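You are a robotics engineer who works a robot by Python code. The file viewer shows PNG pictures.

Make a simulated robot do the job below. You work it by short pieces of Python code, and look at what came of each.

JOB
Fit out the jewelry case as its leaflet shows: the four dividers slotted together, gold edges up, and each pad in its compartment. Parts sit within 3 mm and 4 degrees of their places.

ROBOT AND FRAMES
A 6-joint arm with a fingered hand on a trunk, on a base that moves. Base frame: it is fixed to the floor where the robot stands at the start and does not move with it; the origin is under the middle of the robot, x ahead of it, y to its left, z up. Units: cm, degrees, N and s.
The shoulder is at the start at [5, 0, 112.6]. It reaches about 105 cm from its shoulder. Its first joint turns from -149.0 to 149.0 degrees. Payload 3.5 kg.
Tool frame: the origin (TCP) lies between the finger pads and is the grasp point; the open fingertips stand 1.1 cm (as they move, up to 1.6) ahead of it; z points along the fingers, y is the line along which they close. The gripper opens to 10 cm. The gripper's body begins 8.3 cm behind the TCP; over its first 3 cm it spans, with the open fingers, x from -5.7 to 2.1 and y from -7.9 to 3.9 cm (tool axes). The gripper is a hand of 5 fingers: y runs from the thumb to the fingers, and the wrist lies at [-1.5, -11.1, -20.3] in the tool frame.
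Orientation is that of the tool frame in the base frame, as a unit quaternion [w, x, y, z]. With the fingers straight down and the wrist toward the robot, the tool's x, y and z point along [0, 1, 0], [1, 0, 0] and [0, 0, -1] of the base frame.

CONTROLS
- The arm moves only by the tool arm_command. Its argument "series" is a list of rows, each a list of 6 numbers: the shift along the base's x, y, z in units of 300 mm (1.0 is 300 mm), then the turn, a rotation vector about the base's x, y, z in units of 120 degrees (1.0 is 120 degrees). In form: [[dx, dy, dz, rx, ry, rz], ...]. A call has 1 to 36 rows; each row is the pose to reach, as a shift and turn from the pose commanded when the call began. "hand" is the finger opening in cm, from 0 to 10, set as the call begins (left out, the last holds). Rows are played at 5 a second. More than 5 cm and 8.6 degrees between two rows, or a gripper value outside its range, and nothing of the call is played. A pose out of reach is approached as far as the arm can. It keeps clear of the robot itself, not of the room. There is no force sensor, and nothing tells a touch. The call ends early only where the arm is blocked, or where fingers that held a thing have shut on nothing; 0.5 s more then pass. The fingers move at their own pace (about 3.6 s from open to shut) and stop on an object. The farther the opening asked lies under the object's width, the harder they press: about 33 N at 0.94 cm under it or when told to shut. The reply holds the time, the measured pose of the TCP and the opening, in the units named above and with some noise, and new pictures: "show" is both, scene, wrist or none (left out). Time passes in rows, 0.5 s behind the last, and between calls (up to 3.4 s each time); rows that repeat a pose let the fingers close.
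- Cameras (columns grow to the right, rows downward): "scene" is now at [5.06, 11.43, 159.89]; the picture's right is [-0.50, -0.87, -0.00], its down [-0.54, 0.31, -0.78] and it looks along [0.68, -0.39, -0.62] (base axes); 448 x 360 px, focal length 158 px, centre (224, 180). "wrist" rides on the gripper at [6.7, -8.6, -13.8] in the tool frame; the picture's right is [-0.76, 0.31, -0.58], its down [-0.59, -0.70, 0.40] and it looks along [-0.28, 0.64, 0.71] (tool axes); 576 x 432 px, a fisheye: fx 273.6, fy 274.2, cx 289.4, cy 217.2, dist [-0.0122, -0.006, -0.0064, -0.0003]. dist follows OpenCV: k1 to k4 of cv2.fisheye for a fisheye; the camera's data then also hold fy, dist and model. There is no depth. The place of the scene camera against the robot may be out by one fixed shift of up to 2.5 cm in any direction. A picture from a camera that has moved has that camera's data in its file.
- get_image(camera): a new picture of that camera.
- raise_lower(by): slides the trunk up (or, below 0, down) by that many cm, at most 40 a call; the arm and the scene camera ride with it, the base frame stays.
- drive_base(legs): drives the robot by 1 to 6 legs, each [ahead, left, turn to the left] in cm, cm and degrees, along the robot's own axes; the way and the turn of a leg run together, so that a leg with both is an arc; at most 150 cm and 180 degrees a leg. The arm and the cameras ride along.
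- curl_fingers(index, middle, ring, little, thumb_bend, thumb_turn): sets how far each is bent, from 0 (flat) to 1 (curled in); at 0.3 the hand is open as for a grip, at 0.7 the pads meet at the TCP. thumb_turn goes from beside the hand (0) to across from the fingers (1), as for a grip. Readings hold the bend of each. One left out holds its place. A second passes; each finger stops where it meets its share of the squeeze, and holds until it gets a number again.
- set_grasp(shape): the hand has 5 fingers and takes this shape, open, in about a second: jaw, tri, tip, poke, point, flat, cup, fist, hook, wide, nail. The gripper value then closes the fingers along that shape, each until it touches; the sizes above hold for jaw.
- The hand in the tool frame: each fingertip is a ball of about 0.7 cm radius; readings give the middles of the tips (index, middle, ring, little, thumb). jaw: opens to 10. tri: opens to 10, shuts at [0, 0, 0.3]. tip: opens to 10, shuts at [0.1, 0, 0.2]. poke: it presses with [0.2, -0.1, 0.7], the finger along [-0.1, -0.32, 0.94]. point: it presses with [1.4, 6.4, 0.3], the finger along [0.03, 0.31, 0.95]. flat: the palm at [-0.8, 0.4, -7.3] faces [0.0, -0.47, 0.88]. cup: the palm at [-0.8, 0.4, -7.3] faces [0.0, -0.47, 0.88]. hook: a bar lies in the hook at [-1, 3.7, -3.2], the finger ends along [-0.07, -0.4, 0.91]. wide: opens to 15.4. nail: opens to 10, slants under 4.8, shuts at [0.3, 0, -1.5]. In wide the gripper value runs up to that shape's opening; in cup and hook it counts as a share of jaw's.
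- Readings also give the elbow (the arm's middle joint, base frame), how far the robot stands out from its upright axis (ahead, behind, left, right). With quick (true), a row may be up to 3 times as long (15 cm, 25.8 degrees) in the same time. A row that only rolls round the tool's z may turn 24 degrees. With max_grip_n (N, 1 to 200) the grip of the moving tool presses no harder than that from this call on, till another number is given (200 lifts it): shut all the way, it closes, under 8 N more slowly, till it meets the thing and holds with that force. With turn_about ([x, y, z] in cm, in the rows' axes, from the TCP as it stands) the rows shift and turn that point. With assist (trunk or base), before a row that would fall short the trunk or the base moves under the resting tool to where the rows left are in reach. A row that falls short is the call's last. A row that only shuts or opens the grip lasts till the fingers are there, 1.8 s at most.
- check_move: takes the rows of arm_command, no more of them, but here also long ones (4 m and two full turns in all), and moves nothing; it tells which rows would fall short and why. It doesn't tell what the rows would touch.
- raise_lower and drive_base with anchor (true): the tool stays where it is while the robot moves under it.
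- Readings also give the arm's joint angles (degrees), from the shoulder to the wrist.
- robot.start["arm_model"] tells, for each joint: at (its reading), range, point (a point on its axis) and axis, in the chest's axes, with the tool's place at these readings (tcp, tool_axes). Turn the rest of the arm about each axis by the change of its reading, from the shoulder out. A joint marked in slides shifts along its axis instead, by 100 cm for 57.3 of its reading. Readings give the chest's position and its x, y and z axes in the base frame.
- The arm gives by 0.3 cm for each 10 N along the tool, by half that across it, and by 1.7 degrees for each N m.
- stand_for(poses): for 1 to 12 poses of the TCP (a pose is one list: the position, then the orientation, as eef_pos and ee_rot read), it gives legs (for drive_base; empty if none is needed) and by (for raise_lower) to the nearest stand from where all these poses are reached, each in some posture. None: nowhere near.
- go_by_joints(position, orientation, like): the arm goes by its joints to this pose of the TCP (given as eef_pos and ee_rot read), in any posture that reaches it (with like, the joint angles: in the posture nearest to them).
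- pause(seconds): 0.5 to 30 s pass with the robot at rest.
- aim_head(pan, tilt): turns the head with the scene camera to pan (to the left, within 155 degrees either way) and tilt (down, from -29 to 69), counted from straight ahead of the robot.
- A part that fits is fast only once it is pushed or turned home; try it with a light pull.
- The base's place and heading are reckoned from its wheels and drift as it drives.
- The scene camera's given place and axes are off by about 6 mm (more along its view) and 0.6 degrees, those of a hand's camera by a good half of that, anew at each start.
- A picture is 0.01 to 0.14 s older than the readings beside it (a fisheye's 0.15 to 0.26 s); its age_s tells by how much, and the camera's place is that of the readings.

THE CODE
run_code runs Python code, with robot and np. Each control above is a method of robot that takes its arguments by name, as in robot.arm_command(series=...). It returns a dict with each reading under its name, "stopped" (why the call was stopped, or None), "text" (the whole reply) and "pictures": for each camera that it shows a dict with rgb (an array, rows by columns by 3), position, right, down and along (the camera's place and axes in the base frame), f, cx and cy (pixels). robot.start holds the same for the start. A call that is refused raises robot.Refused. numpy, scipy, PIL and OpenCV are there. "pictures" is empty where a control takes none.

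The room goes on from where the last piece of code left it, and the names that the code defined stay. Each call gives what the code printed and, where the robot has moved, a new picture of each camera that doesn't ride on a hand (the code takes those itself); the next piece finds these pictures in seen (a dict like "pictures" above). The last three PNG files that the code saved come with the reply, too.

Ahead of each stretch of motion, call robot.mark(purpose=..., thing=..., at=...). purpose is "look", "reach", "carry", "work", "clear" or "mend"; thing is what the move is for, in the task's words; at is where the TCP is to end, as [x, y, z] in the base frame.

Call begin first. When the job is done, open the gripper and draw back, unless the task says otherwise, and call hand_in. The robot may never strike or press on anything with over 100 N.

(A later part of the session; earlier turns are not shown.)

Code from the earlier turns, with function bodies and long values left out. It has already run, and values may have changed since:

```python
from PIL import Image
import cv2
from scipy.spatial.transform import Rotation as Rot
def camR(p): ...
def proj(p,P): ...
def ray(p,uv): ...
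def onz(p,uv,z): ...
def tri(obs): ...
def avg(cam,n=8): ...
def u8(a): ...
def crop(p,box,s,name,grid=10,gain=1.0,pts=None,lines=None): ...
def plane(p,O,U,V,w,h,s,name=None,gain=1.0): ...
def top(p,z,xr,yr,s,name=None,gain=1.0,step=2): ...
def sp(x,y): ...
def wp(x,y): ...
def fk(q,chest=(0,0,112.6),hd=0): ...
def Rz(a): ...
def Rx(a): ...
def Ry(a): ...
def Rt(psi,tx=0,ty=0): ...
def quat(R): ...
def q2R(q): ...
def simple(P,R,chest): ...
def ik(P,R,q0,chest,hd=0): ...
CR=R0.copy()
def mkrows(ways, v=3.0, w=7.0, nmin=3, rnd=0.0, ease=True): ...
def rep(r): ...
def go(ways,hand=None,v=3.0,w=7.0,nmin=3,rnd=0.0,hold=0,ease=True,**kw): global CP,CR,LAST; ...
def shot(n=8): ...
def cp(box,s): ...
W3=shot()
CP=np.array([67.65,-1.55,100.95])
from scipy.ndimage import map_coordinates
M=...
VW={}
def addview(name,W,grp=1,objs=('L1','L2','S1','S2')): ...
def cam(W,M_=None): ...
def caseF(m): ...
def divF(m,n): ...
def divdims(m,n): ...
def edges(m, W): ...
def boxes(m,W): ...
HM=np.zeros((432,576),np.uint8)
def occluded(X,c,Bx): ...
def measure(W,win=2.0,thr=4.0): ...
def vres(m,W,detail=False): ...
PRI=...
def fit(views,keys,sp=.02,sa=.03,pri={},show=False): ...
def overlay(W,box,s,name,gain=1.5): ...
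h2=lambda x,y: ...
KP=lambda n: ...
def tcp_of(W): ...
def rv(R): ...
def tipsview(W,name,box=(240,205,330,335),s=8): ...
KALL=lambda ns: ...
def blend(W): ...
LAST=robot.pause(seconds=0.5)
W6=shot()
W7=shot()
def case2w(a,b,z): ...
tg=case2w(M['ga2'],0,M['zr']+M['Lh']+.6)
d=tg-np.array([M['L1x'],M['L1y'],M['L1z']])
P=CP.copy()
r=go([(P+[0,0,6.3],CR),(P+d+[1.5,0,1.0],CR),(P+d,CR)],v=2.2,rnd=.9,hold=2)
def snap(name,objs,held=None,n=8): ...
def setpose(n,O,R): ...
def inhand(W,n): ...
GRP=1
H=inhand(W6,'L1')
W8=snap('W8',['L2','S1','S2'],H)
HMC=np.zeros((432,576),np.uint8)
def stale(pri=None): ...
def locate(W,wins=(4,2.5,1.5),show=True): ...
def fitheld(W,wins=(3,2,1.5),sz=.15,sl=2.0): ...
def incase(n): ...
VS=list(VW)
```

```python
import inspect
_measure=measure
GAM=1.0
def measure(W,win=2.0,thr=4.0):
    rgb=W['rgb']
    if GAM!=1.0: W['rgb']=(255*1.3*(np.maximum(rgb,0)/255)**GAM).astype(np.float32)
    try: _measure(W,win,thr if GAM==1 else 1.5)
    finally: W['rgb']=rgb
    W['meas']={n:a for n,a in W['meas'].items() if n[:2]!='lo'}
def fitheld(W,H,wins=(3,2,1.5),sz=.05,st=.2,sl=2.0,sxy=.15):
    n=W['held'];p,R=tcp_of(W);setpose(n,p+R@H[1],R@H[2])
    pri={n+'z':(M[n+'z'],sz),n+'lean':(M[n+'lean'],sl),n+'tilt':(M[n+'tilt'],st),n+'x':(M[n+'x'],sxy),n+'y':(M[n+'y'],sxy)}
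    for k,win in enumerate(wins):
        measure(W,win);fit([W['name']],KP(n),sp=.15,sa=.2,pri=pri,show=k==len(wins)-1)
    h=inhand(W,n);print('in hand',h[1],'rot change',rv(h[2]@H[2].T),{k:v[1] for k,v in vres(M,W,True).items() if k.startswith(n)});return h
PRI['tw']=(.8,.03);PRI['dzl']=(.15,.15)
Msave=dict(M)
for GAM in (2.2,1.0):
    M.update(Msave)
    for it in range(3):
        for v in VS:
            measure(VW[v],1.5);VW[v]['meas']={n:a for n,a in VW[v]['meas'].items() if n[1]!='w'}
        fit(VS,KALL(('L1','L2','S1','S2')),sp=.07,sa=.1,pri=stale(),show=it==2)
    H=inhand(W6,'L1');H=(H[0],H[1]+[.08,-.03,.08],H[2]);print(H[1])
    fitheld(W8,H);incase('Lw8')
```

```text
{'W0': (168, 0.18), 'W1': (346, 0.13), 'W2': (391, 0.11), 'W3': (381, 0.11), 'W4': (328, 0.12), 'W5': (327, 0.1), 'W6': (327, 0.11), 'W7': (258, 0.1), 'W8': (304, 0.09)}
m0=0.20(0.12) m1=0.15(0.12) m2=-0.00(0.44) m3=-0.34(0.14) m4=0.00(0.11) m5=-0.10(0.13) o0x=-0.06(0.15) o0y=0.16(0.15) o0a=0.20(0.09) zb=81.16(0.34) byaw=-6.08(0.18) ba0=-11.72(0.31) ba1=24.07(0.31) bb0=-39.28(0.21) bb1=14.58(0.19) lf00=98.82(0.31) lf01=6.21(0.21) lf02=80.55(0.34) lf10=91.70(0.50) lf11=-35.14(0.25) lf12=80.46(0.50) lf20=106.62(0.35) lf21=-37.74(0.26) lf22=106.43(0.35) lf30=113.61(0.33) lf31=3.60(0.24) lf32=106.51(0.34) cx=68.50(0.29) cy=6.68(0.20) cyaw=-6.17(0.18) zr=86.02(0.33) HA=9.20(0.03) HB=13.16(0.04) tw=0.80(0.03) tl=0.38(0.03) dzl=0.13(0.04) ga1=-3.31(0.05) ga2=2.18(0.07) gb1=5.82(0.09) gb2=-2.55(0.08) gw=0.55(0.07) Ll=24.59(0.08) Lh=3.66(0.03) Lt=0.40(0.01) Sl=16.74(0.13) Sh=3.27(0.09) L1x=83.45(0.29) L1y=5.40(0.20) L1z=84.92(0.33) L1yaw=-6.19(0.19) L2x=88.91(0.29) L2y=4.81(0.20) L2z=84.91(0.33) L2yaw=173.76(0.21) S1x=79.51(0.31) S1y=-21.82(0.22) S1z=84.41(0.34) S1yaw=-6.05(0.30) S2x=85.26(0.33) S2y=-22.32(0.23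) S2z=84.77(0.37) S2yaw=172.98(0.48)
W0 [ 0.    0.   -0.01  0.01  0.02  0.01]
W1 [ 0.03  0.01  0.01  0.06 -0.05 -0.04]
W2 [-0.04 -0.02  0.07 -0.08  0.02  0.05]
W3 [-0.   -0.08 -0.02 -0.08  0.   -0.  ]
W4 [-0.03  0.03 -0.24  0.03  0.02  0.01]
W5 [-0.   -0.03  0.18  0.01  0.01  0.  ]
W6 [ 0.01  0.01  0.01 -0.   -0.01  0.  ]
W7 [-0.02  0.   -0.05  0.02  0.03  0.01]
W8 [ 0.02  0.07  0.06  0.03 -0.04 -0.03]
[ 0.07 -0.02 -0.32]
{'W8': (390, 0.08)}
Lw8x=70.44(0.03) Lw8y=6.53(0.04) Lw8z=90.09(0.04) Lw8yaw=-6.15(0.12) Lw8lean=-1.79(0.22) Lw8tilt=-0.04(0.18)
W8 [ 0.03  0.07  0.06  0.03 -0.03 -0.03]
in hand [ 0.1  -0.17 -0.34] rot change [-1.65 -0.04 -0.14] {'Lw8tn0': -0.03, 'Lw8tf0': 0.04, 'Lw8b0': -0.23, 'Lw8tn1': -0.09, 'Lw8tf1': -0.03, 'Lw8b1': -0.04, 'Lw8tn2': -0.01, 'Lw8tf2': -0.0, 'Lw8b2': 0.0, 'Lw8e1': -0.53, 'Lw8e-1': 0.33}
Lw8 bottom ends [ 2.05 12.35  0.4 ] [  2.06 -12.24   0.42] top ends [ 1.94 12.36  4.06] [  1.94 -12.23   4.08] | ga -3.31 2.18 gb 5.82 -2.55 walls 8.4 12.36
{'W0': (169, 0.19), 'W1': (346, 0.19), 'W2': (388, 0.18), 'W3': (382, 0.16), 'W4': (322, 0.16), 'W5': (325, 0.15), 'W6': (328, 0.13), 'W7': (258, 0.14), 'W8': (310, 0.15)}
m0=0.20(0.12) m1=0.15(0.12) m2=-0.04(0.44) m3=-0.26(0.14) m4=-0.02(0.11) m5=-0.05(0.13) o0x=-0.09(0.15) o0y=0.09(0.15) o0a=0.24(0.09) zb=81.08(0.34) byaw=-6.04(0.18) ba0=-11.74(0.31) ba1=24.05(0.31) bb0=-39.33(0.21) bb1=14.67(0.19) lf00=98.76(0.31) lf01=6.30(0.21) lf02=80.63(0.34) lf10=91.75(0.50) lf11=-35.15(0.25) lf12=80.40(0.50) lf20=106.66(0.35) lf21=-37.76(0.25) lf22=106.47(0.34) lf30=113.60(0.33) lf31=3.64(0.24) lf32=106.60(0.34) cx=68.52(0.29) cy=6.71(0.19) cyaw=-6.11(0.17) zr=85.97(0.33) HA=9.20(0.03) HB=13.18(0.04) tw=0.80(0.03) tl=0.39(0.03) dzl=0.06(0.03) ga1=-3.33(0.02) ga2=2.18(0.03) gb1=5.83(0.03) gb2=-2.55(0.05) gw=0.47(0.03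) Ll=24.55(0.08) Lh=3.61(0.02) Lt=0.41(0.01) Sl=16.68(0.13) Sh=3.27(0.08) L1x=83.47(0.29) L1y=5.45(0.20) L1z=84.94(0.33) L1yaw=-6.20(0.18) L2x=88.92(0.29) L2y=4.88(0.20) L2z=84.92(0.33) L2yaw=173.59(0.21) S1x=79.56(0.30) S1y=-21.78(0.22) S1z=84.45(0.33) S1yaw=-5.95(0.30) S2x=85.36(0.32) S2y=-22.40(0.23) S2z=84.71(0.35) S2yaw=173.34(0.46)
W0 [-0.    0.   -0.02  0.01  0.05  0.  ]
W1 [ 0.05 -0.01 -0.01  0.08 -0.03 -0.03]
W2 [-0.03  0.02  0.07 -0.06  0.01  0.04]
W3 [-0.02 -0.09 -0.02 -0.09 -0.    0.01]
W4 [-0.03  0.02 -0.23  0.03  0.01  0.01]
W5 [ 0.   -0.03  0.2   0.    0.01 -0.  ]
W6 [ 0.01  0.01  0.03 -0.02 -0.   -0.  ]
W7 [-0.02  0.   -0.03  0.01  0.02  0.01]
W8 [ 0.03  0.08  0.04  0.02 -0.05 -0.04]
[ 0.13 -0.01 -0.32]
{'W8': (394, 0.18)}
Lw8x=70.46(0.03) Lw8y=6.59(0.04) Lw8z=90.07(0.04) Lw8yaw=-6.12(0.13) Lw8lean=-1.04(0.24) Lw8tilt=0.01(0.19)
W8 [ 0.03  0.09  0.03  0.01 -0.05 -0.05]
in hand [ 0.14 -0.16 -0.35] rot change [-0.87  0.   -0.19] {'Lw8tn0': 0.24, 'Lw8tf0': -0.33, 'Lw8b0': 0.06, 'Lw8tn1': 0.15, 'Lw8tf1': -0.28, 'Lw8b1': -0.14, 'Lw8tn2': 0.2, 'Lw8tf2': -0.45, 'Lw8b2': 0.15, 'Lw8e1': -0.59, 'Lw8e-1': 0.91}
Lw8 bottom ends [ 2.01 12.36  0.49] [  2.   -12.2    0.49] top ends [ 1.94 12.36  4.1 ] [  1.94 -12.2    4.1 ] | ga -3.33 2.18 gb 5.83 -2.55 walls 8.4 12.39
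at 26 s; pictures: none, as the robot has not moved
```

```python
def measure(W,win=2.0,thr=3.0):
    q=cam(W);E=edges(M,W);Bx=boxes(M,W);out={};offs=np.arange(-win-1,win+1.01,.25)
    if 'lin' not in W: W['lin']=((np.maximum(W['rgb'],0)/255)**2.2).astype(np.float32)
    img=W['lin'];hm=W.get('HM',HM)
    for n,(A_,B_,w) in E.items():
        if n[:2]=='lo': continue
        uv=proj(q,np.linspace(A_,B_,20));Lp=np.linalg.norm(np.diff(uv,axis=0),axis=1).sum()
        if Lp<7: continue
        k=max(1,int((Lp-4)/7));e=2.2/Lp;bs=np.linspace(e,1-e,k+1);res=[]
        for i in range(k):
            ts=np.linspace(bs[i],bs[i+1],9);X=A_+ts[:,None]*(B_-A_);uv=proj(q,X)
            if (uv<0).any() or (uv[:,0]>575).any() or (uv[:,1]>431).any(): continue
            if not hm[uv[:,1].astype(int),uv[:,0].astype(int)].all(): continue
            if occluded(X,q['position'],Bx).any(): continue
            d=uv[-1]-uv[0];d/=np.linalg.norm(d);nn=np.array([-d[1],d[0]])
            S=uv[None]+offs[:,None,None]*nn
            pr=np.maximum(cv2.remap(img,S[...,0].astype(np.float32),S[...,1].astype(np.float32),cv2.INTER_CUBIC).mean(1),0)
            g=np.linalg.norm(pr[4:]-pr[:-4],axis=1);o=offs[2:-2];pg=255*pr**(1/2.2);gg=np.linalg.norm(pg[4:]-pg[:-4],axis=1)
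            pk=[j for j in range(2,len(g)-2) if g[j]>=g[j-2:j+3].max() and gg[j]>thr]
            if not pk: continue
            j=max(pk,key=lambda j:gg[j]*np.exp(-.5*(o[j]/(win*.7))**2))
            c2=np.polyfit(o[j-2:j+3]-o[j],g[j-2:j+3],2);dd=o[j]+np.clip(-c2[1]/(2*c2[0]),-.25,.25)
            res.append([ts[4],*(uv[4]+dd*nn),*nn,w*min(1,gg[j]/14)])
        if res: out[n]=np.array(res)
    W['meas']=out
def refit(extra=(),ns=('L1','L2','S1','S2'),its=2,pri=None,views=None):
    VS=views or list(VW)
    for it in range(its):
        for v in VS:
            W=VW[v];measure(W,1.5);h=W.get('held','#');W['meas']={n:a for n,a in W['meas'].items() if not n.startswith(h)}
        fit(VS,KALL(ns)+list(extra),sp=.07,sa=.1,pri=stale(pri),show=it==its-1)
refit(extra=['L1lean','L2lean'])
H=inhand(W6,'L1');H=(H[0],H[1]+[.08,-.03,.08],H[2]);print(H[1])
H8=fitheld(W8,H,sz=.08);incase('Lw8')
print({k:v for k,v in vres(M,W8,True).items() if k[:2]=='gr'})
def aimpose(W,n,a,b,yaw,zbot,leanfrac=1.0):
    # commanded pose that takes held divider n to case coords (a,b), bottom zbot over the rim
    Od,Rd=divF(M,n);hl,h,t,sl=divdims(M,n)
    Rg=Rz(M['cyaw']+yaw)@Ry(M[n+'lean']*(1-leanfrac));Og=case2w(a,b,M['zr']+zbot)+Rg@np.array([0,0,h])
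    dR=Rg@Rd.T;p,R=tcp_of(W);pn=Og+dR@(p-Od)
    return W['CP']+pn-p,dR@W['CR']
P1,R1=aimpose(W8,'Lw8',M['ga2'],0,0,.15);print(P1-CP,rv(R1@CR.T))
```

```text
{'W0': (168, 0.21), 'W1': (346, 0.16), 'W2': (389, 0.14), 'W3': (381, 0.16), 'W4': (326, 0.16), 'W5': (326, 0.14), 'W6': (326, 0.13), 'W7': (261, 0.13), 'W8': (312, 0.11)}
m0=0.20(0.12) m1=0.15(0.12) m2=-0.02(0.44) m3=-0.37(0.14) m4=-0.04(0.11) m5=-0.06(0.13) o0x=-0.06(0.15) o0y=0.14(0.15) o0a=0.22(0.09) zb=81.12(0.34) byaw=-6.07(0.18) ba0=-11.74(0.31) ba1=24.01(0.31) bb0=-39.28(0.21) bb1=14.61(0.19) lf00=98.79(0.31) lf01=6.23(0.21) lf02=80.55(0.34) lf10=91.67(0.50) lf11=-35.13(0.25) lf12=80.45(0.50) lf20=106.62(0.35) lf21=-37.76(0.25) lf22=106.38(0.35) lf30=113.60(0.33) lf31=3.59(0.24) lf32=106.49(0.34) cx=68.49(0.29) cy=6.70(0.19) cyaw=-6.16(0.17) zr=86.01(0.33) HA=9.20(0.03) HB=13.17(0.04) tw=0.80(0.03) tl=0.38(0.03) dzl=0.11(0.03) ga1=-3.31(0.02) ga2=2.19(0.03) gb1=5.81(0.03) gb2=-2.56(0.05) gw=0.56(0.03) Ll=24.59(0.08) Lh=3.64(0.06) Lt=0.40(0.01) Sl=16.75(0.14) Sh=3.26(0.08) L1x=83.45(0.29) L1y=5.41(0.20) L1z=84.89(0.33) L1yaw=-6.23(0.18) L2x=88.87(0.29) L2y=4.83(0.20) L2z=84.91(0.33) L2yaw=173.61(0.21) S1x=79.50(0.30) S1y=-21.82(0.22) S1z=84.39(0.33) S1yaw=-5.96(0.30) S2x=85.20(0.32) S2y=-22.30(0.24) S2z=84.82(0.36) S2yaw=172.91(0.47) L1lean=0.56(0.53) L2lean=-0.05(0.81)
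W0 [-0.    0.   -0.01  0.01  0.03  0.01]
W1 [ 0.03  0.01  0.01  0.06 -0.04 -0.04]
W2 [-0.03 -0.    0.07 -0.09  0.02  0.04]
W3 [ 0.   -0.08 -0.02 -0.09 -0.    0.  ]
W4 [-0.03  0.02 -0.25  0.03  0.02  0.01]
W5 [-0.01 -0.03  0.19  0.01  0.02 -0.01]
W6 [ 0.01  0.01  0.01 -0.    0.   -0.01]
W7 [-0.03  0.   -0.05  0.02  0.03  0.  ]
W8 [ 0.03  0.07  0.06  0.03 -0.05 -0.03]
[ 0.09 -0.01 -0.28]
{'W8': (397, 0.1)}
Lw8x=70.42(0.03) Lw8y=6.55(0.04) Lw8z=90.09(0.05) Lw8yaw=-6.19(0.12) Lw8lean=-1.61(0.23) Lw8tilt=-0.03(0.18)
W8 [ 0.03  0.08  0.06  0.03 -0.04 -0.04]
in hand [ 0.11 -0.19 -0.35] rot change [-2.01 -0.03 -0.13] {'Lw8tn0': -0.02, 'Lw8tf0': 0.05, 'Lw8b0': -0.22, 'Lw8tn1': -0.08, 'Lw8tf1': -0.03, 'Lw8b1': -0.04, 'Lw8tn2': -0.0, 'Lw8tf2': -0.01, 'Lw8b2': 0.01, 'Lw8e1': -0.55, 'Lw8e-1': 0.23}
Lw8 bottom ends [ 2.04 12.34  0.44] [  2.03 -12.25   0.45] top ends [ 1.94 12.35  4.08] [  1.93 -12.24   4.09] | ga -3.31 2.19 gb 5.81 -2.56 walls 8.4 12.37
{'grB11': (1, 0.09), 'grB12': (1, 0.22), 'grA13': (2, -0.41), 'grB13': (2, -0.11), 'grA14': (2, 0.02), 'grB14': (1, 0.45), 'grB-11': (2, 0.02), 'grB-12': (2, 0.28), 'grB-13': (2, 0.02), 'grB-14': (1, -0.21)}
[ 0.23 -0.08 -0.3 ] [0.21 1.59 0.02]
at 26 s; pictures: none, as the robot has not moved
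```

```python
r=go([(P1,R1)],nmin=2,hold=2)
def look(name,objs,H,**kw):
    W=snap(name,objs,H);W['HM']=HMC;locate(W,show=False);h=fitheld(W,H,**kw);incase(W['held']);print('tcp',tcp_of(W)[0],'tips',np.array(W['r']['fingertips'])[[0,1,4]].tolist());return W,h
W9,H9=look('W9',['L2','S1','S2'],H8)
def two(W,b1,b2,s,name,gain=1.8,ov=True):
    ims=[]
    for b in (b1,b2):
        if ov: overlay(W,b,s,'tmp.jpg.bmp',gain)
        else: crop(W,b,s,'tmp.jpg.bmp',gain=gain,grid=20)
        ims.append(np.array(Image.open('tmp.jpg.bmp')))
    h=max(i.shape[0] for i in ims);Image.fromarray(np.hstack([np.pad(i,((0,h-i.shape[0]),(0,4),(0,0))) for i in ims])).save(name)
two(W9,(90,135,160,220),(325,300,400,385),10,'a.png',ov=False)
```

```text
t 27.2 stopped None pos [71.0, 6.3, 89.53] cmd [70.84  6.45 89.26] roterr [-0.11  0.02  0.3 ] gap 0.01 q [-38.4, 80.0, 0.0, 7.7, -29.4, -56.9, 56.2]
{'W9': (395, 0.1)}
Lw9x=70.65(0.02) Lw9y=6.48(0.04) Lw9z=89.84(0.04) Lw9yaw=-6.07(0.11) Lw9lean=-0.16(0.22) Lw9tilt=-0.11(0.18)
W9 [-0.08  0.03 -0.05 -0.05 -0.07 -0.02]
in hand [ 0.11 -0.21 -0.37] rot change [-0.07 -0.01 -0.03] {'Lw9tn0': -0.01, 'Lw9tf0': 0.08, 'Lw9b0': -0.19, 'Lw9tn1': -0.05, 'Lw9tf1': -0.02, 'Lw9b1': -0.02, 'Lw9tn2': -0.01, 'Lw9tf2': 0.0, 'Lw9b2': 0.04, 'Lw9e1': -0.33, 'Lw9e-1': 0.08}
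Lw9 bottom ends [ 2.16 12.29  0.17] [  2.2  -12.3    0.22] top ends [ 2.15 12.3   3.81] [  2.19 -12.29   3.86] | ga -3.31 2.19 gb 5.81 -2.56 walls 8.4 12.37
tcp [70.83  6.35 89.47] tips [[0.95, 0.61, 0.22], [-0.75, 0.59, 0.46], [0.2, -0.63, 0.3]]
at 27 s; pictures: scene, a.png
```

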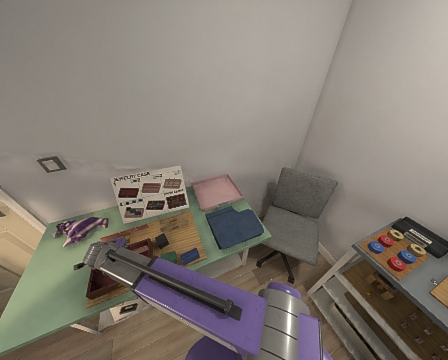

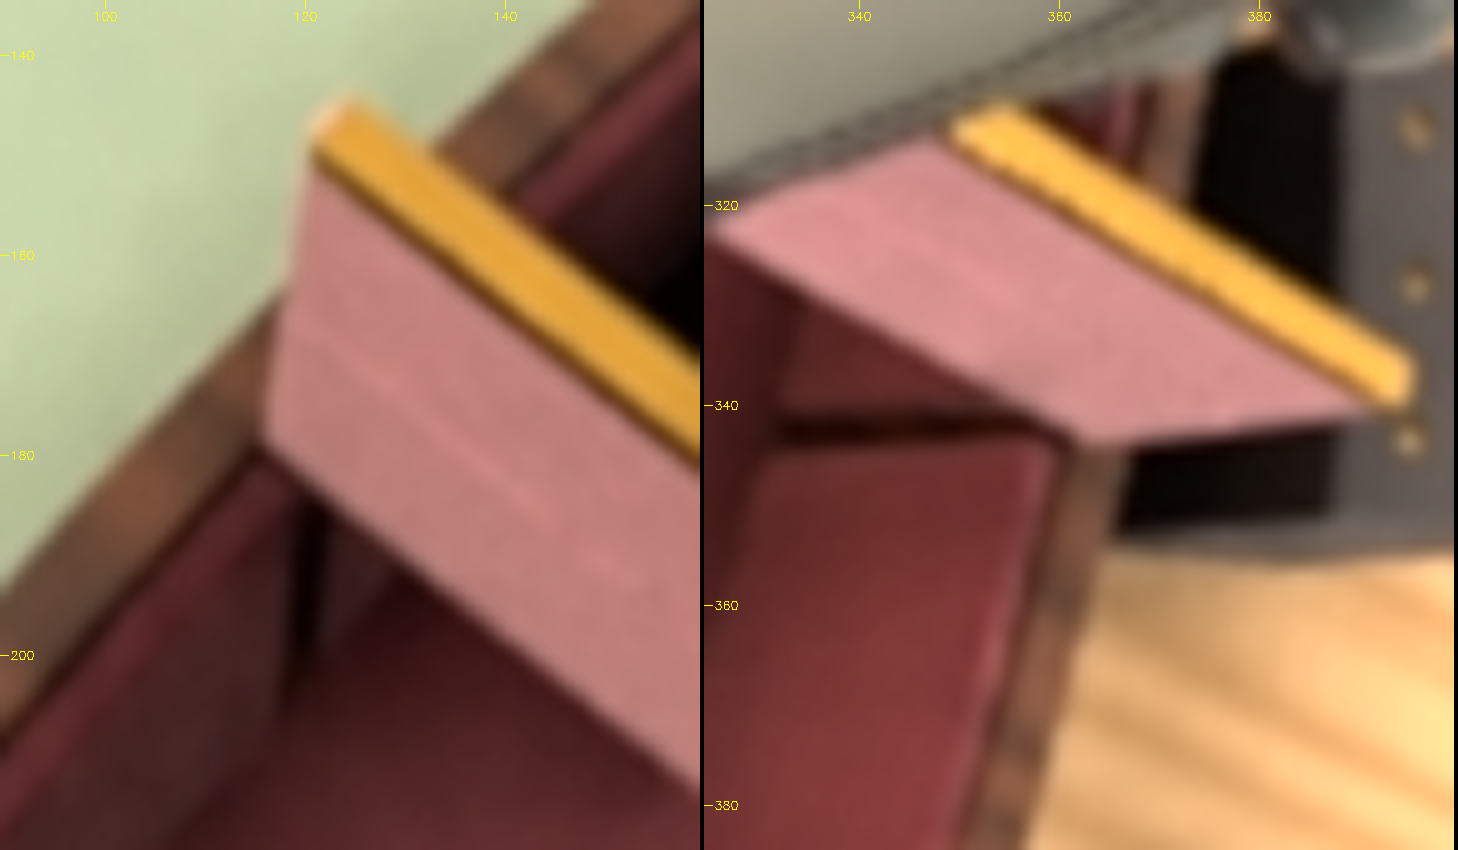

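```python
r=go([(CP+[0.01,0,-.7],CR)],nmin=3,hold=1)
W10,H10=look('W10',['L2','S1','S2'],H9)
two(W10,(90,135,160,220),(325,300,400,385),10,'a.png',ov=False)
```

```text
t 28.7 stopped None pos [70.79, 6.5, 88.87] cmd [70.85  6.45 88.56] roterr [-0.19 -0.05  0.3 ] gap 0.01 q [-38.4, 79.4, 0.0, 7.8, -29.7, -56.4, 56.6]
{'W10': (392, 0.12)}
Lw10x=70.66(0.03) Lw10y=6.42(0.04) Lw10z=89.20(0.05) Lw10yaw=-5.50(0.12) Lw10lean=-0.98(0.23) Lw10tilt=-0.32(0.19)
W10 [ 0.01 -0.04 -0.01  0.01 -0.05  0.03]
in hand [-0.   -0.21 -0.37] rot change [-0.81 -0.12 -0.57] {'Lw10tn0': -0.04, 'Lw10tf0': -0.1, 'Lw10b0': 0.22, 'Lw10tn1': -0.07, 'Lw10tf1': -0.04, 'Lw10b1': 0.05, 'Lw10tn2': -0.04, 'Lw10tf2': 0.13, 'Lw10b2': -0.13, 'Lw10e1': 0.02, 'Lw10e-1': 1.37}
Lw10 bottom ends [ 2.1  12.23 -0.52] [  2.39 -12.36  -0.38] top ends [ 2.04 12.24  3.12] [  2.33 -12.34   3.26] | ga -3.31 2.19 gb 5.81 -2.56 walls 8.4 12.37
tcp [70.86  6.4  88.82] tips [[0.95, 0.61, 0.22], [-0.75, 0.59, 0.46], [0.2, -0.63, 0.3]]
at 29 s; pictures: scene, a.png
```

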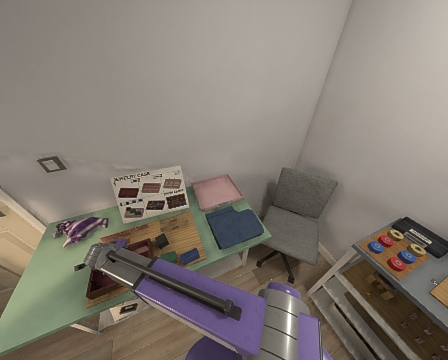

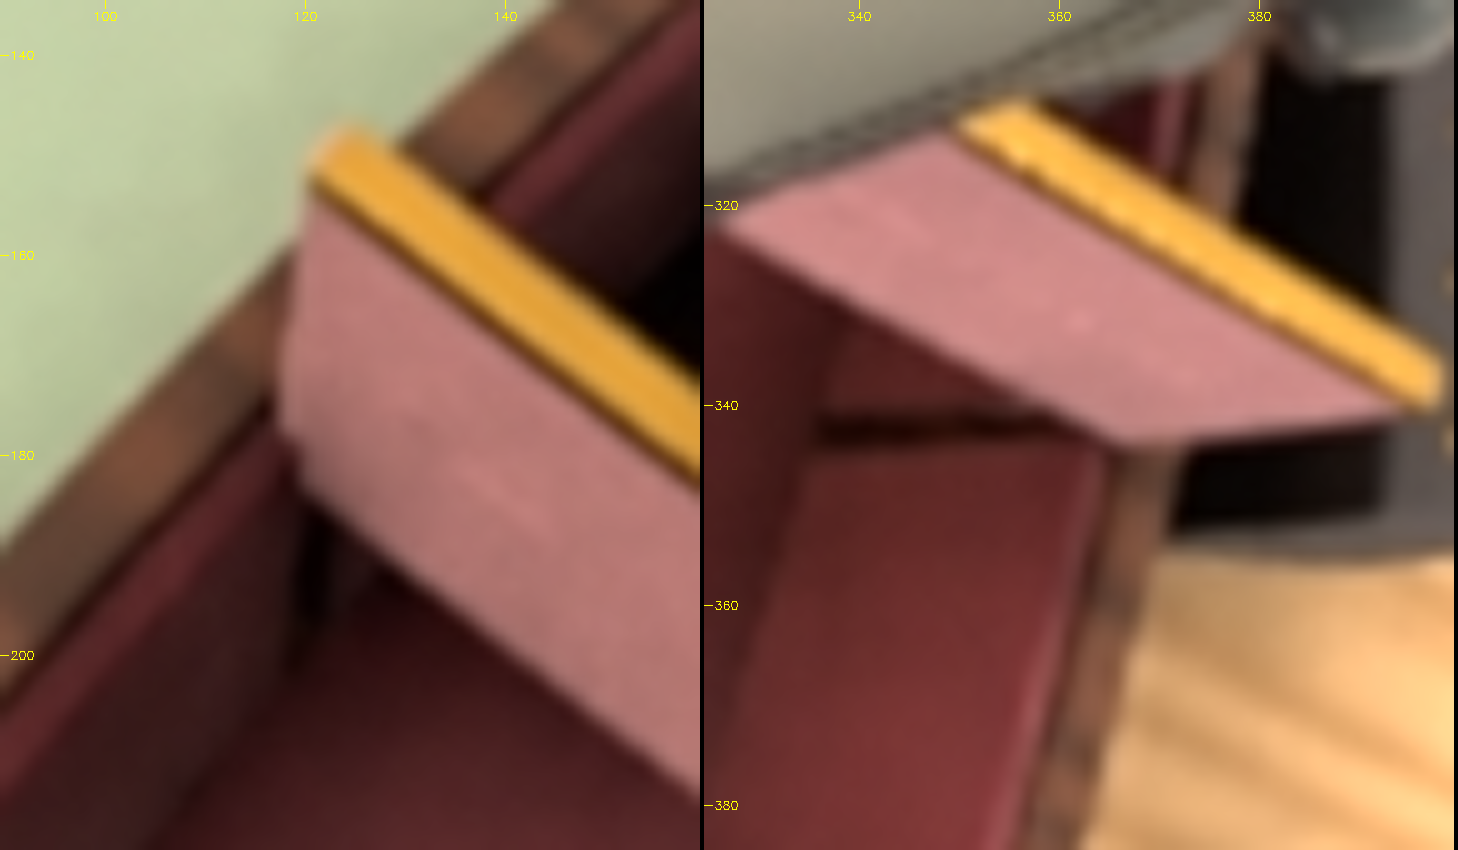

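```python
H10=fitheld(W10,H9,sz=.03,st=3.0,sxy=.05,sl=.5);incase('Lw10')
def corner_view(W,e,name,s=22,half=22,gain=2.0,ga=None,long=True):
    n=W['held'];q=cam(W);Od,Rd=divF(M,n);hl,h,t,sl=divdims(M,n)
    D=lambda x,y,z:Od+Rd@np.array([x,y,z]);u,v=proj(q,D(0,e*hl,-h)).astype(int);box=(u-half,v-half,u+half,v+half)
    O,R=caseF(M);c=R.T@(D(0,e*hl,-h)-O);g=M['gw']/2;zl=M['zr']-M['dzl']
    if n[0]=='L':
        sg=np.sign(c[1]);w=sg*(M['HB']-M['tw']);i=w-sg*M['tl'];a=min((M['ga1'],M['ga2']),key=lambda x:abs(x-c[0]));Cw=lambda p,q_,z:case2w(a+p,q_,z)
    else:
        sg=np.sign(c[0]);w=sg*(M['HA']-M['tw']);i=w-sg*M['tl'];a=min((M['gb1'],M['gb2']),key=lambda x:abs(x-c[1]));Cw=lambda p,q_,z:case2w(q_,a+p,z)
    L=[(Cw(-2,w,M['zr']),Cw(2,w,M['zr']))]
    for k in (1,-1): L+=[(Cw(k*g,i,zl),Cw(k*g,w,zl)),(Cw(k*g,i,zl),Cw(k*g,i,zl-3)),(Cw(k*g,i,zl),Cw(k*2,i,zl))]
    crop(q,box,s,'tmp.jpg.bmp',gain=gain);a0=np.array(Image.open('tmp.jpg.bmp'))
    crop(q,box,s,'tmp.jpg.bmp',gain=gain,lines=L,pts=[D(t,e*hl,-h),D(-t,e*hl,-h)]);a1=np.array(Image.open('tmp.jpg.bmp'))
    Image.fromarray(np.hstack([a0,a1])).save(name)
corner_view(W10,-1,'a.png',s=16);corner_view(W10,1,'b.png',s=16)
crop(W10,(325,370,375,415),20,'c.png',gain=2.5)
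```

```text
{'W10': (394, 0.11)}
Lw10x=70.67(0.02) Lw10y=6.54(0.04) Lw10z=89.20(0.03) Lw10yaw=-6.27(0.15) Lw10lean=-0.71(0.19) Lw10tilt=-1.71(0.28)
W10 [ 0.01 -0.04 -0.01  0.01 -0.04  0.03]
in hand [ 0.12 -0.21 -0.37] rot change [-0.54 -1.5   0.23] {'Lw10tn0': 0.07, 'Lw10tf0': 0.08, 'Lw10b0': -0.15, 'Lw10tn1': -0.02, 'Lw10tf1': -0.03, 'Lw10b1': -0.06, 'Lw10tn2': -0.01, 'Lw10tf2': 0.05, 'Lw10b2': -0.03, 'Lw10e1': -0.34, 'Lw10e-1': 0.08}
Lw10 bottom ends [ 2.25 12.25 -0.81] [  2.21 -12.32  -0.08] top ends [ 2.21 12.36  2.82] [  2.17 -12.21   3.56] | ga -3.31 2.19 gb 5.81 -2.56 walls 8.4 12.37
at 29 s; pictures: a.png, b.png, c.png
```

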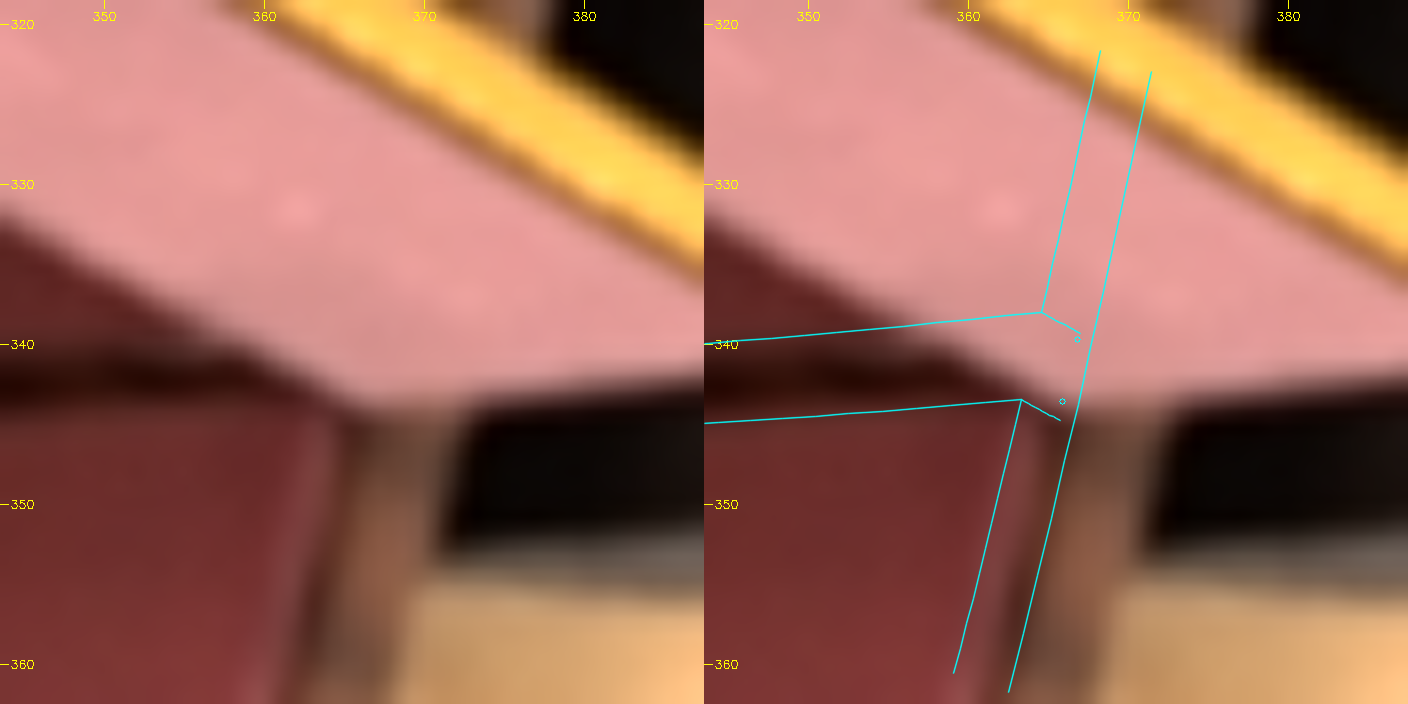

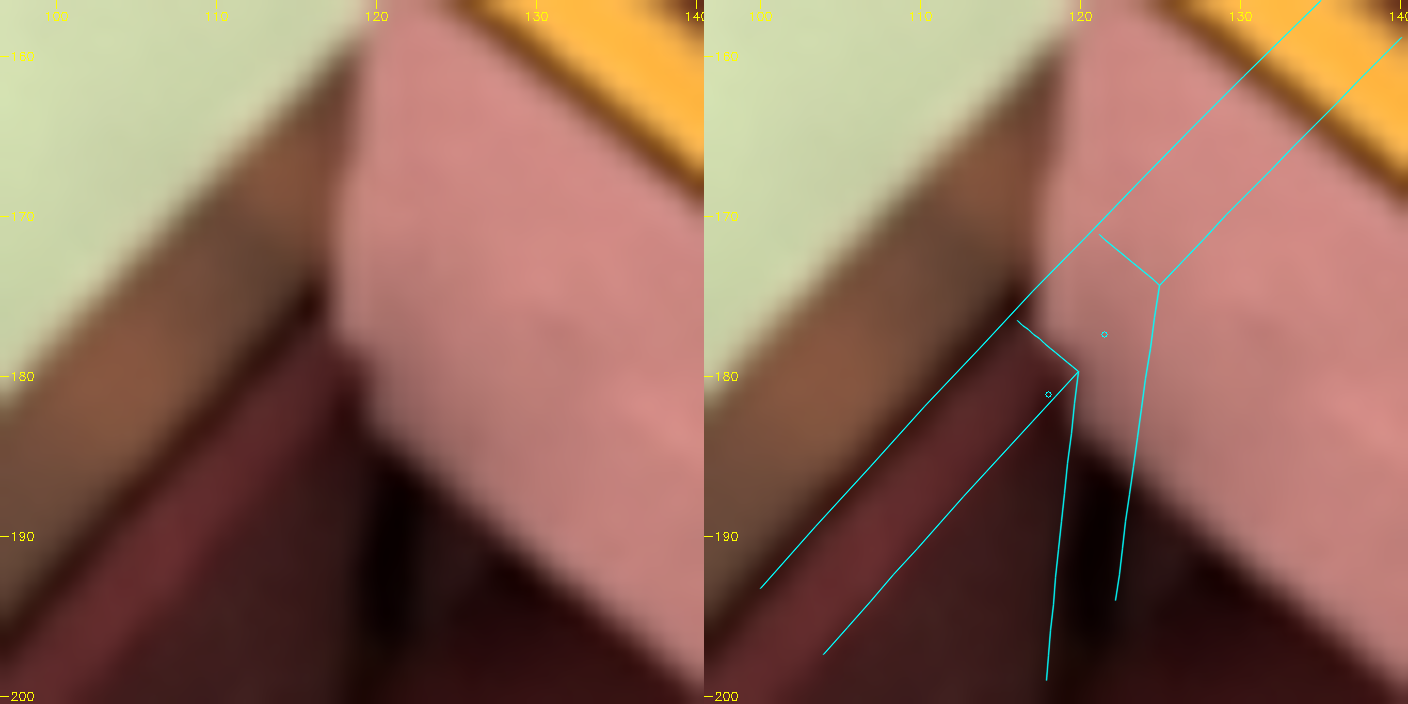

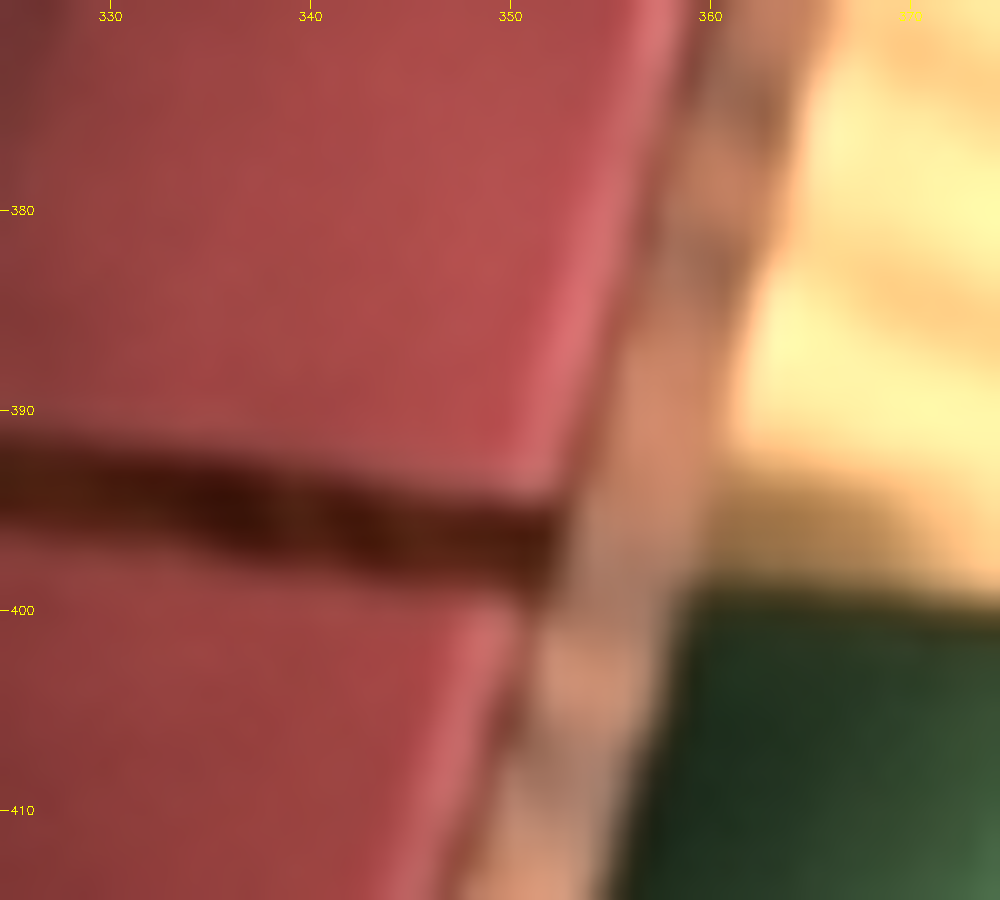

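```python
robot.mark(purpose='work',thing='near long divider',at=[70.9,6.5,85.2])
Rc=Rz(M['cyaw']);ea,eb=Rc[:,0],Rc[:,1];ez=np.array([0,0,1.])
def Rax(ax,a): return Rot.from_rotvec(np.array(ax)*np.radians(a)).as_matrix()
def rows(ways,hand=None,**kw):
    global CP,CR,LAST
    rr=[[float(x) for x in np.r_[(np.array(P)-CP)/30,rv(R@CR.T)/120]] for P,R in ways]
    if hand is not None: kw['hand']=hand
    r=robot.arm_command(series=rr,**kw);LAST=r;CP=np.array(ways[-1][0],float);CR=ways[-1][1].copy();rep(r)
    if r['stopped']: print(r['text'])
    return r
P=CP.copy();R=CR.copy()
e=(P+.03*eb-.35*ez,Rax(ea,1.6)@R)
r=rows([(P+.1*eb,R),(P+.1*eb,R),(P+.07*eb-.17*ez,Rax(ea,.8)@R),e,e])
W11,H11=look('W11',['L2','S1','S2'],H10,sz=.03,st=3.0,sxy=.05,sl=.5)
two(W11,(90,135,160,220),(325,300,400,385),10,'a.png',ov=False)
```

```text
t 29.8 stopped None pos [70.84, 6.34, 88.35] cmd [70.86  6.48 88.21] roterr [-0.17  0.02  0.28] gap 0.01 q [-38.0, 78.9, 0.0, 7.6, -28.5, -54.8, 56.8]
{'W11': (396, 0.12)}
Lw11x=70.64(0.02) Lw11y=6.49(0.04) Lw11z=88.89(0.03) Lw11yaw=-6.37(0.16) Lw11lean=-0.81(0.20) Lw11tilt=0.70(0.30)
W11 [-0.03  0.14  0.08 -0.62 -0.06  0.02]
in hand [ 0.12 -0.22 -0.37] rot change [-0.2   1.38  0.07] {'Lw11tn0': 0.06, 'Lw11tf0': 0.08, 'Lw11b0': -0.08, 'Lw11tn1': -0.05, 'Lw11tf1': -0.03, 'Lw11b1': -0.02, 'Lw11tn2': 0.02, 'Lw11tf2': 0.01, 'Lw11b2': -0.0, 'Lw11e1': -0.02, 'Lw11e-1': 0.04}
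Lw11 bottom ends [ 2.26 12.36 -0.61] [  2.17 -12.23  -0.91] top ends [ 2.21 12.31  3.03] [  2.12 -12.27   2.73] | ga -3.31 2.19 gb 5.81 -2.56 walls 8.4 12.37
tcp [70.83  6.35 88.51] tips [[0.95, 0.61, 0.22], [-0.75, 0.59, 0.46], [0.2, -0.63, 0.3]]
at 30 s; pictures: scene, a.png
```

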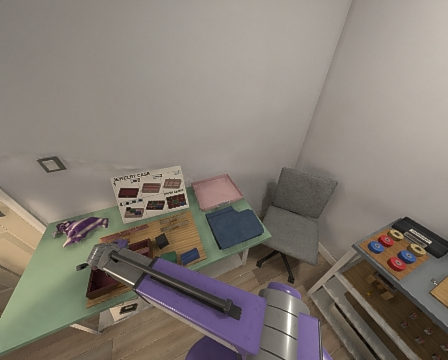

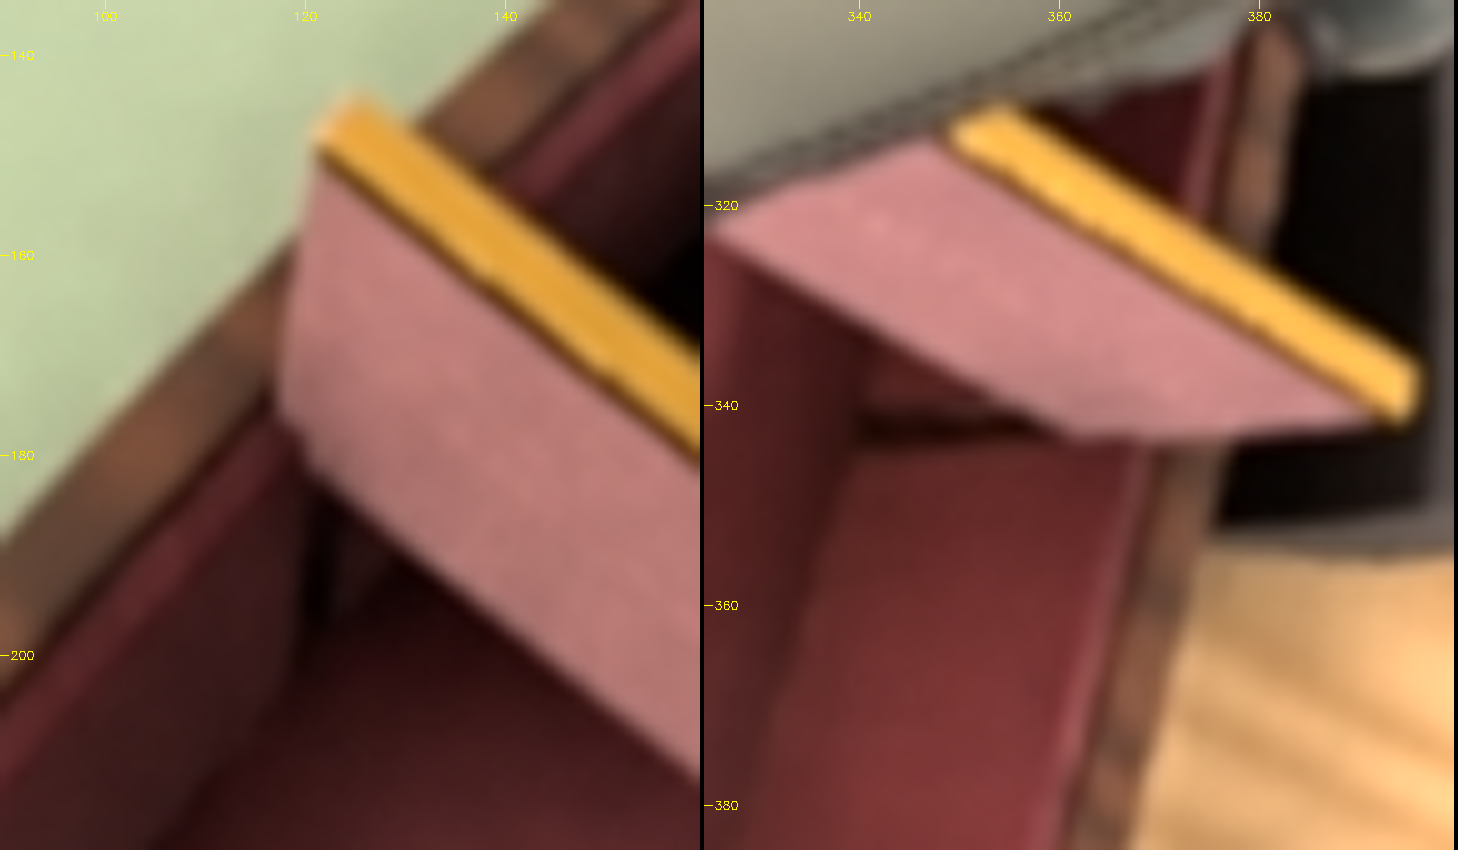

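```python
ib=M['HB']-M['tw']-M['tl'];ia=M['HA']-M['tw']-M['tl']
zs=np.arange(-5.2,-3,.1)
for W in (W8,W3):
    q=cam(W)
    for a,b in ((M['ga1'],-ib),(M['ga2'],-ib),(ia,M['gb1']),(M['ga1'],ib)):
        uv=proj(q,np.array([case2w(a,b,M['zr']+z) for z in zs]));print(np.round(map_coordinates(W['rgb'][...,0],[uv[:,1],uv[:,0]],order=1)).astype(int))
print(zs)
```

```text
[55 55 54 53 52 50 49 49 47 46 44 41 38 34 31 28 26 26 26 28 30 31]
[45 45 44 43 41 40 39 37 36 35 34 33 30 27 25 22 20 20 20 20 20 20]
[88 77 62 49 42 38 37 36 36 36 34 32 29 26 22 20 19 18 16 14 11  8]
[24 24 23 23 22 21 21 20 19 18 17 15 14 12 11 10  9  8  7  7  6  6]
[50 50 50 50 49 49 48 48 47 46 45 43 42 41 40 38 38 37 37 37 37 38]
[50 50 49 49 49 49 50 50 50 49 48 47 46 46 45 44 43 42 41 40 40 40]
[54 53 52 52 51 50 50 49 48 47 45 44 42 41 39 38 36 35 33 32 30 28]
[26 25 24 23 23 22 21 20 19 18 17 16 15 13 12 10  9  8  7  7  7  6]
[-5.2 -5.1 -5.  -4.9 -4.8 -4.7 -4.6 -4.5 -4.4 -4.3 -4.2 -4.1 -4.  -3.9 -3.8 -3.7 -3.6 -3.5 -3.4 -3.3 -3.2 -3.1]
at 30 s; pictures: none, as the robot has not moved
```

```python
M['zf']=M['zr']-4.0
P=CP.copy()
r=go([(P+.02*eb-.5*ez,R),(P+.02*eb-3.2*ez,R)],v=.9,hold=1)
W12,H12=look('W12',['L2','S1','S2'],H11,sz=.1,st=1.0,sxy=.05,sl=.5)
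crop(W12,(0,100,460,432),3,'a.png',gain=1.6,grid=20)
```

```text
t 31.4 stopped None pos [70.86, 6.46, 85.36] cmd [70.86  6.5  85.01] roterr [ 0.29 -0.08  0.3 ] gap 0.01 q [-38.3, 76.2, 0.0, 8.2, -30.3, -53.4, 58.5]
{'W12': (401, 0.13)}
Lw12x=70.69(0.04) Lw12y=6.54(0.05) Lw12z=85.66(0.06) Lw12yaw=-6.26(0.39) Lw12lean=-1.36(0.26) Lw12tilt=0.04(0.69)
W12 [ 0.02 -0.    0.   -0.01  0.02 -0.  ]
in hand [ 0.12 -0.21 -0.33] rot change [-0.64 -0.12 -0.11] {'Lw12tn0': 0.03, 'Lw12tf0': 0.05, 'Lw12b0': -0.16, 'Lw12tn1': -0.04, 'Lw12tf1': 0.0, 'Lw12b1': -0.08, 'Lw12tn2': 0.03, 'Lw12tf2': 0.04, 'Lw12b2': -0.19}
Lw12 bottom ends [ 2.31 12.37 -3.98] [  2.27 -12.22  -3.99] top ends [ 2.23 12.37 -0.34] [  2.19 -12.22  -0.35] | ga -3.31 2.19 gb 5.81 -2.56 walls 8.4 12.37
tcp [70.88  6.39 85.33] tips [[0.95, 0.61, 0.22], [-0.75, 0.59, 0.46], [0.2, -0.63, 0.3]]
at 31 s; pictures: scene, a.png
```

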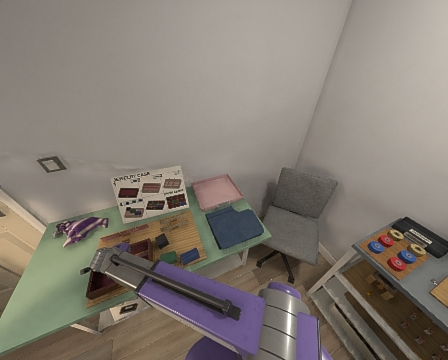

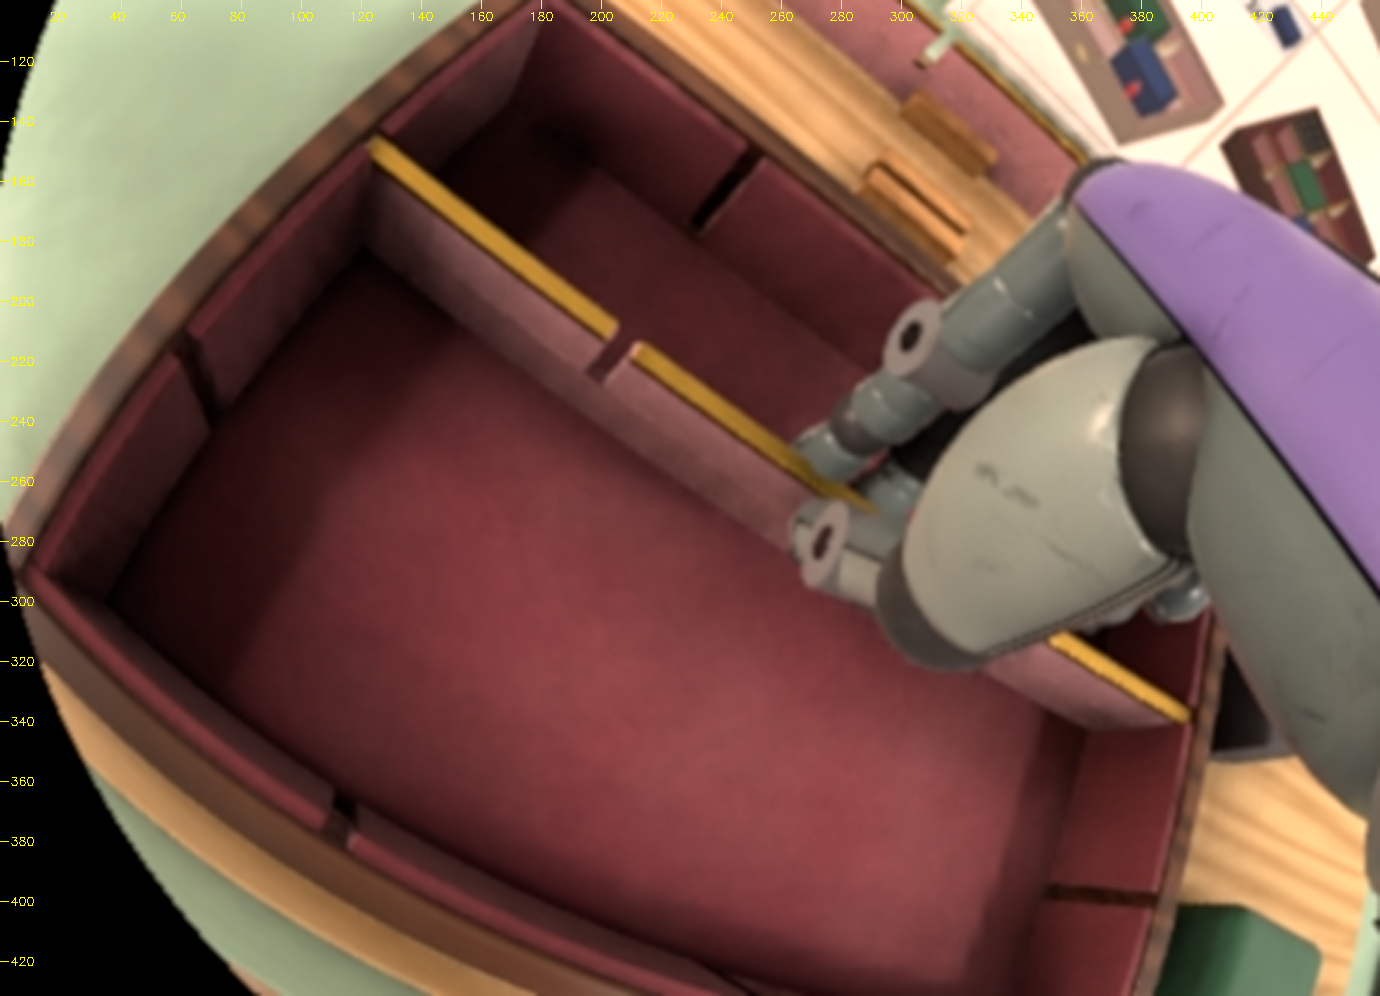

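```python
robot.mark(purpose='clear',thing='near long divider',at=[70.9,6.5,90])
r=go([(CP,CR)],hand=2.0,nmin=2)
setpose('La',*divF(M,'Lw12'))
W13=snap('W13',['L2','S1','S2','La']);locate(W13,show=False)
pri={'Layaw':(M['cyaw'],.2),'Latilt':(0,.3)}
for win in (2.5,1.5): measure(W13,win);fit(['W13'],KP('La'),sp=.15,sa=.2,pri=pri)
incase('La')
print(r['fingertips'])
```

```text
t 33.2 stopped None pos [70.99, 6.4, 85.22] cmd [70.86  6.5  85.01] roterr [ 0.29 -0.08  0.3 ] gap 1.92 q [-38.3, 76.1, 0.0, 8.2, -30.3, -53.3, 58.5]
La bottom ends [ 2.32 12.37 -4.04] [  2.31 -12.22  -4.05] top ends [ 2.3  12.37 -0.4 ] [  2.29 -12.22  -0.41] | ga -3.31 2.19 gb 5.81 -2.56 walls 8.4 12.37
[[0.89, 1.76, 0.37], [-0.9, 1.75, 0.28], [-2.33, -1.7, -4.12], [-3.33, -1.6, -4.84], [0.0, -1.83, 0.32]]
at 33 s; pictures: scene
```

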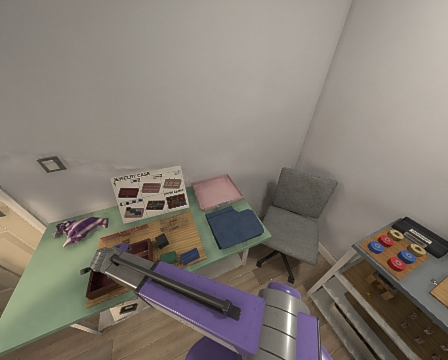

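```python
OFF=np.array([.03,-.05,.27])
tg=np.array([M['L2x'],M['L2y'],M['L2z']-.5])+.12*ea
robot.mark(purpose='reach',thing='far long divider',at=[float(x) for x in tg])
Rg=Rt(M['L2yaw']-180-.31);P=CP.copy();Pg=tg-OFF
r=go([(P+3.8*ez,CR),(Pg+4.5*ez,Rg),(Pg,Rg)],v=2.5,rnd=.9,hold=2)
W14=snap('W14',['L2','S1','S2','La']);locate(W14)
print(inhand(W14,'L2'),tcp_of(W14)[0])
overlay(W14,(0,100,460,432),3,'a.png')
```

```text
t 36.3 stopped None pos [89.12, 4.79, 84.26] cmd [88.96  4.87 84.14] roterr [-0.15  0.17  0.22] gap 1.92 q [-28.9, 77.7, 0.0, 16.0, -27.4, -49.8, 48.5]
{'W14': (201, 0.14)}

W14 [-0.09 -0.02 -0.04  0.01  0.06 -0.19]
('L', array([ 0.07, -0.1 , -0.69]), array([[-0.01, -1.  , -0.  ],
       [-1.  ,  0.01, -0.  ],
       [ 0.  ,  0.  , -1.  ]])) [88.96  4.75 84.22]
at 36 s; pictures: scene, a.png
```

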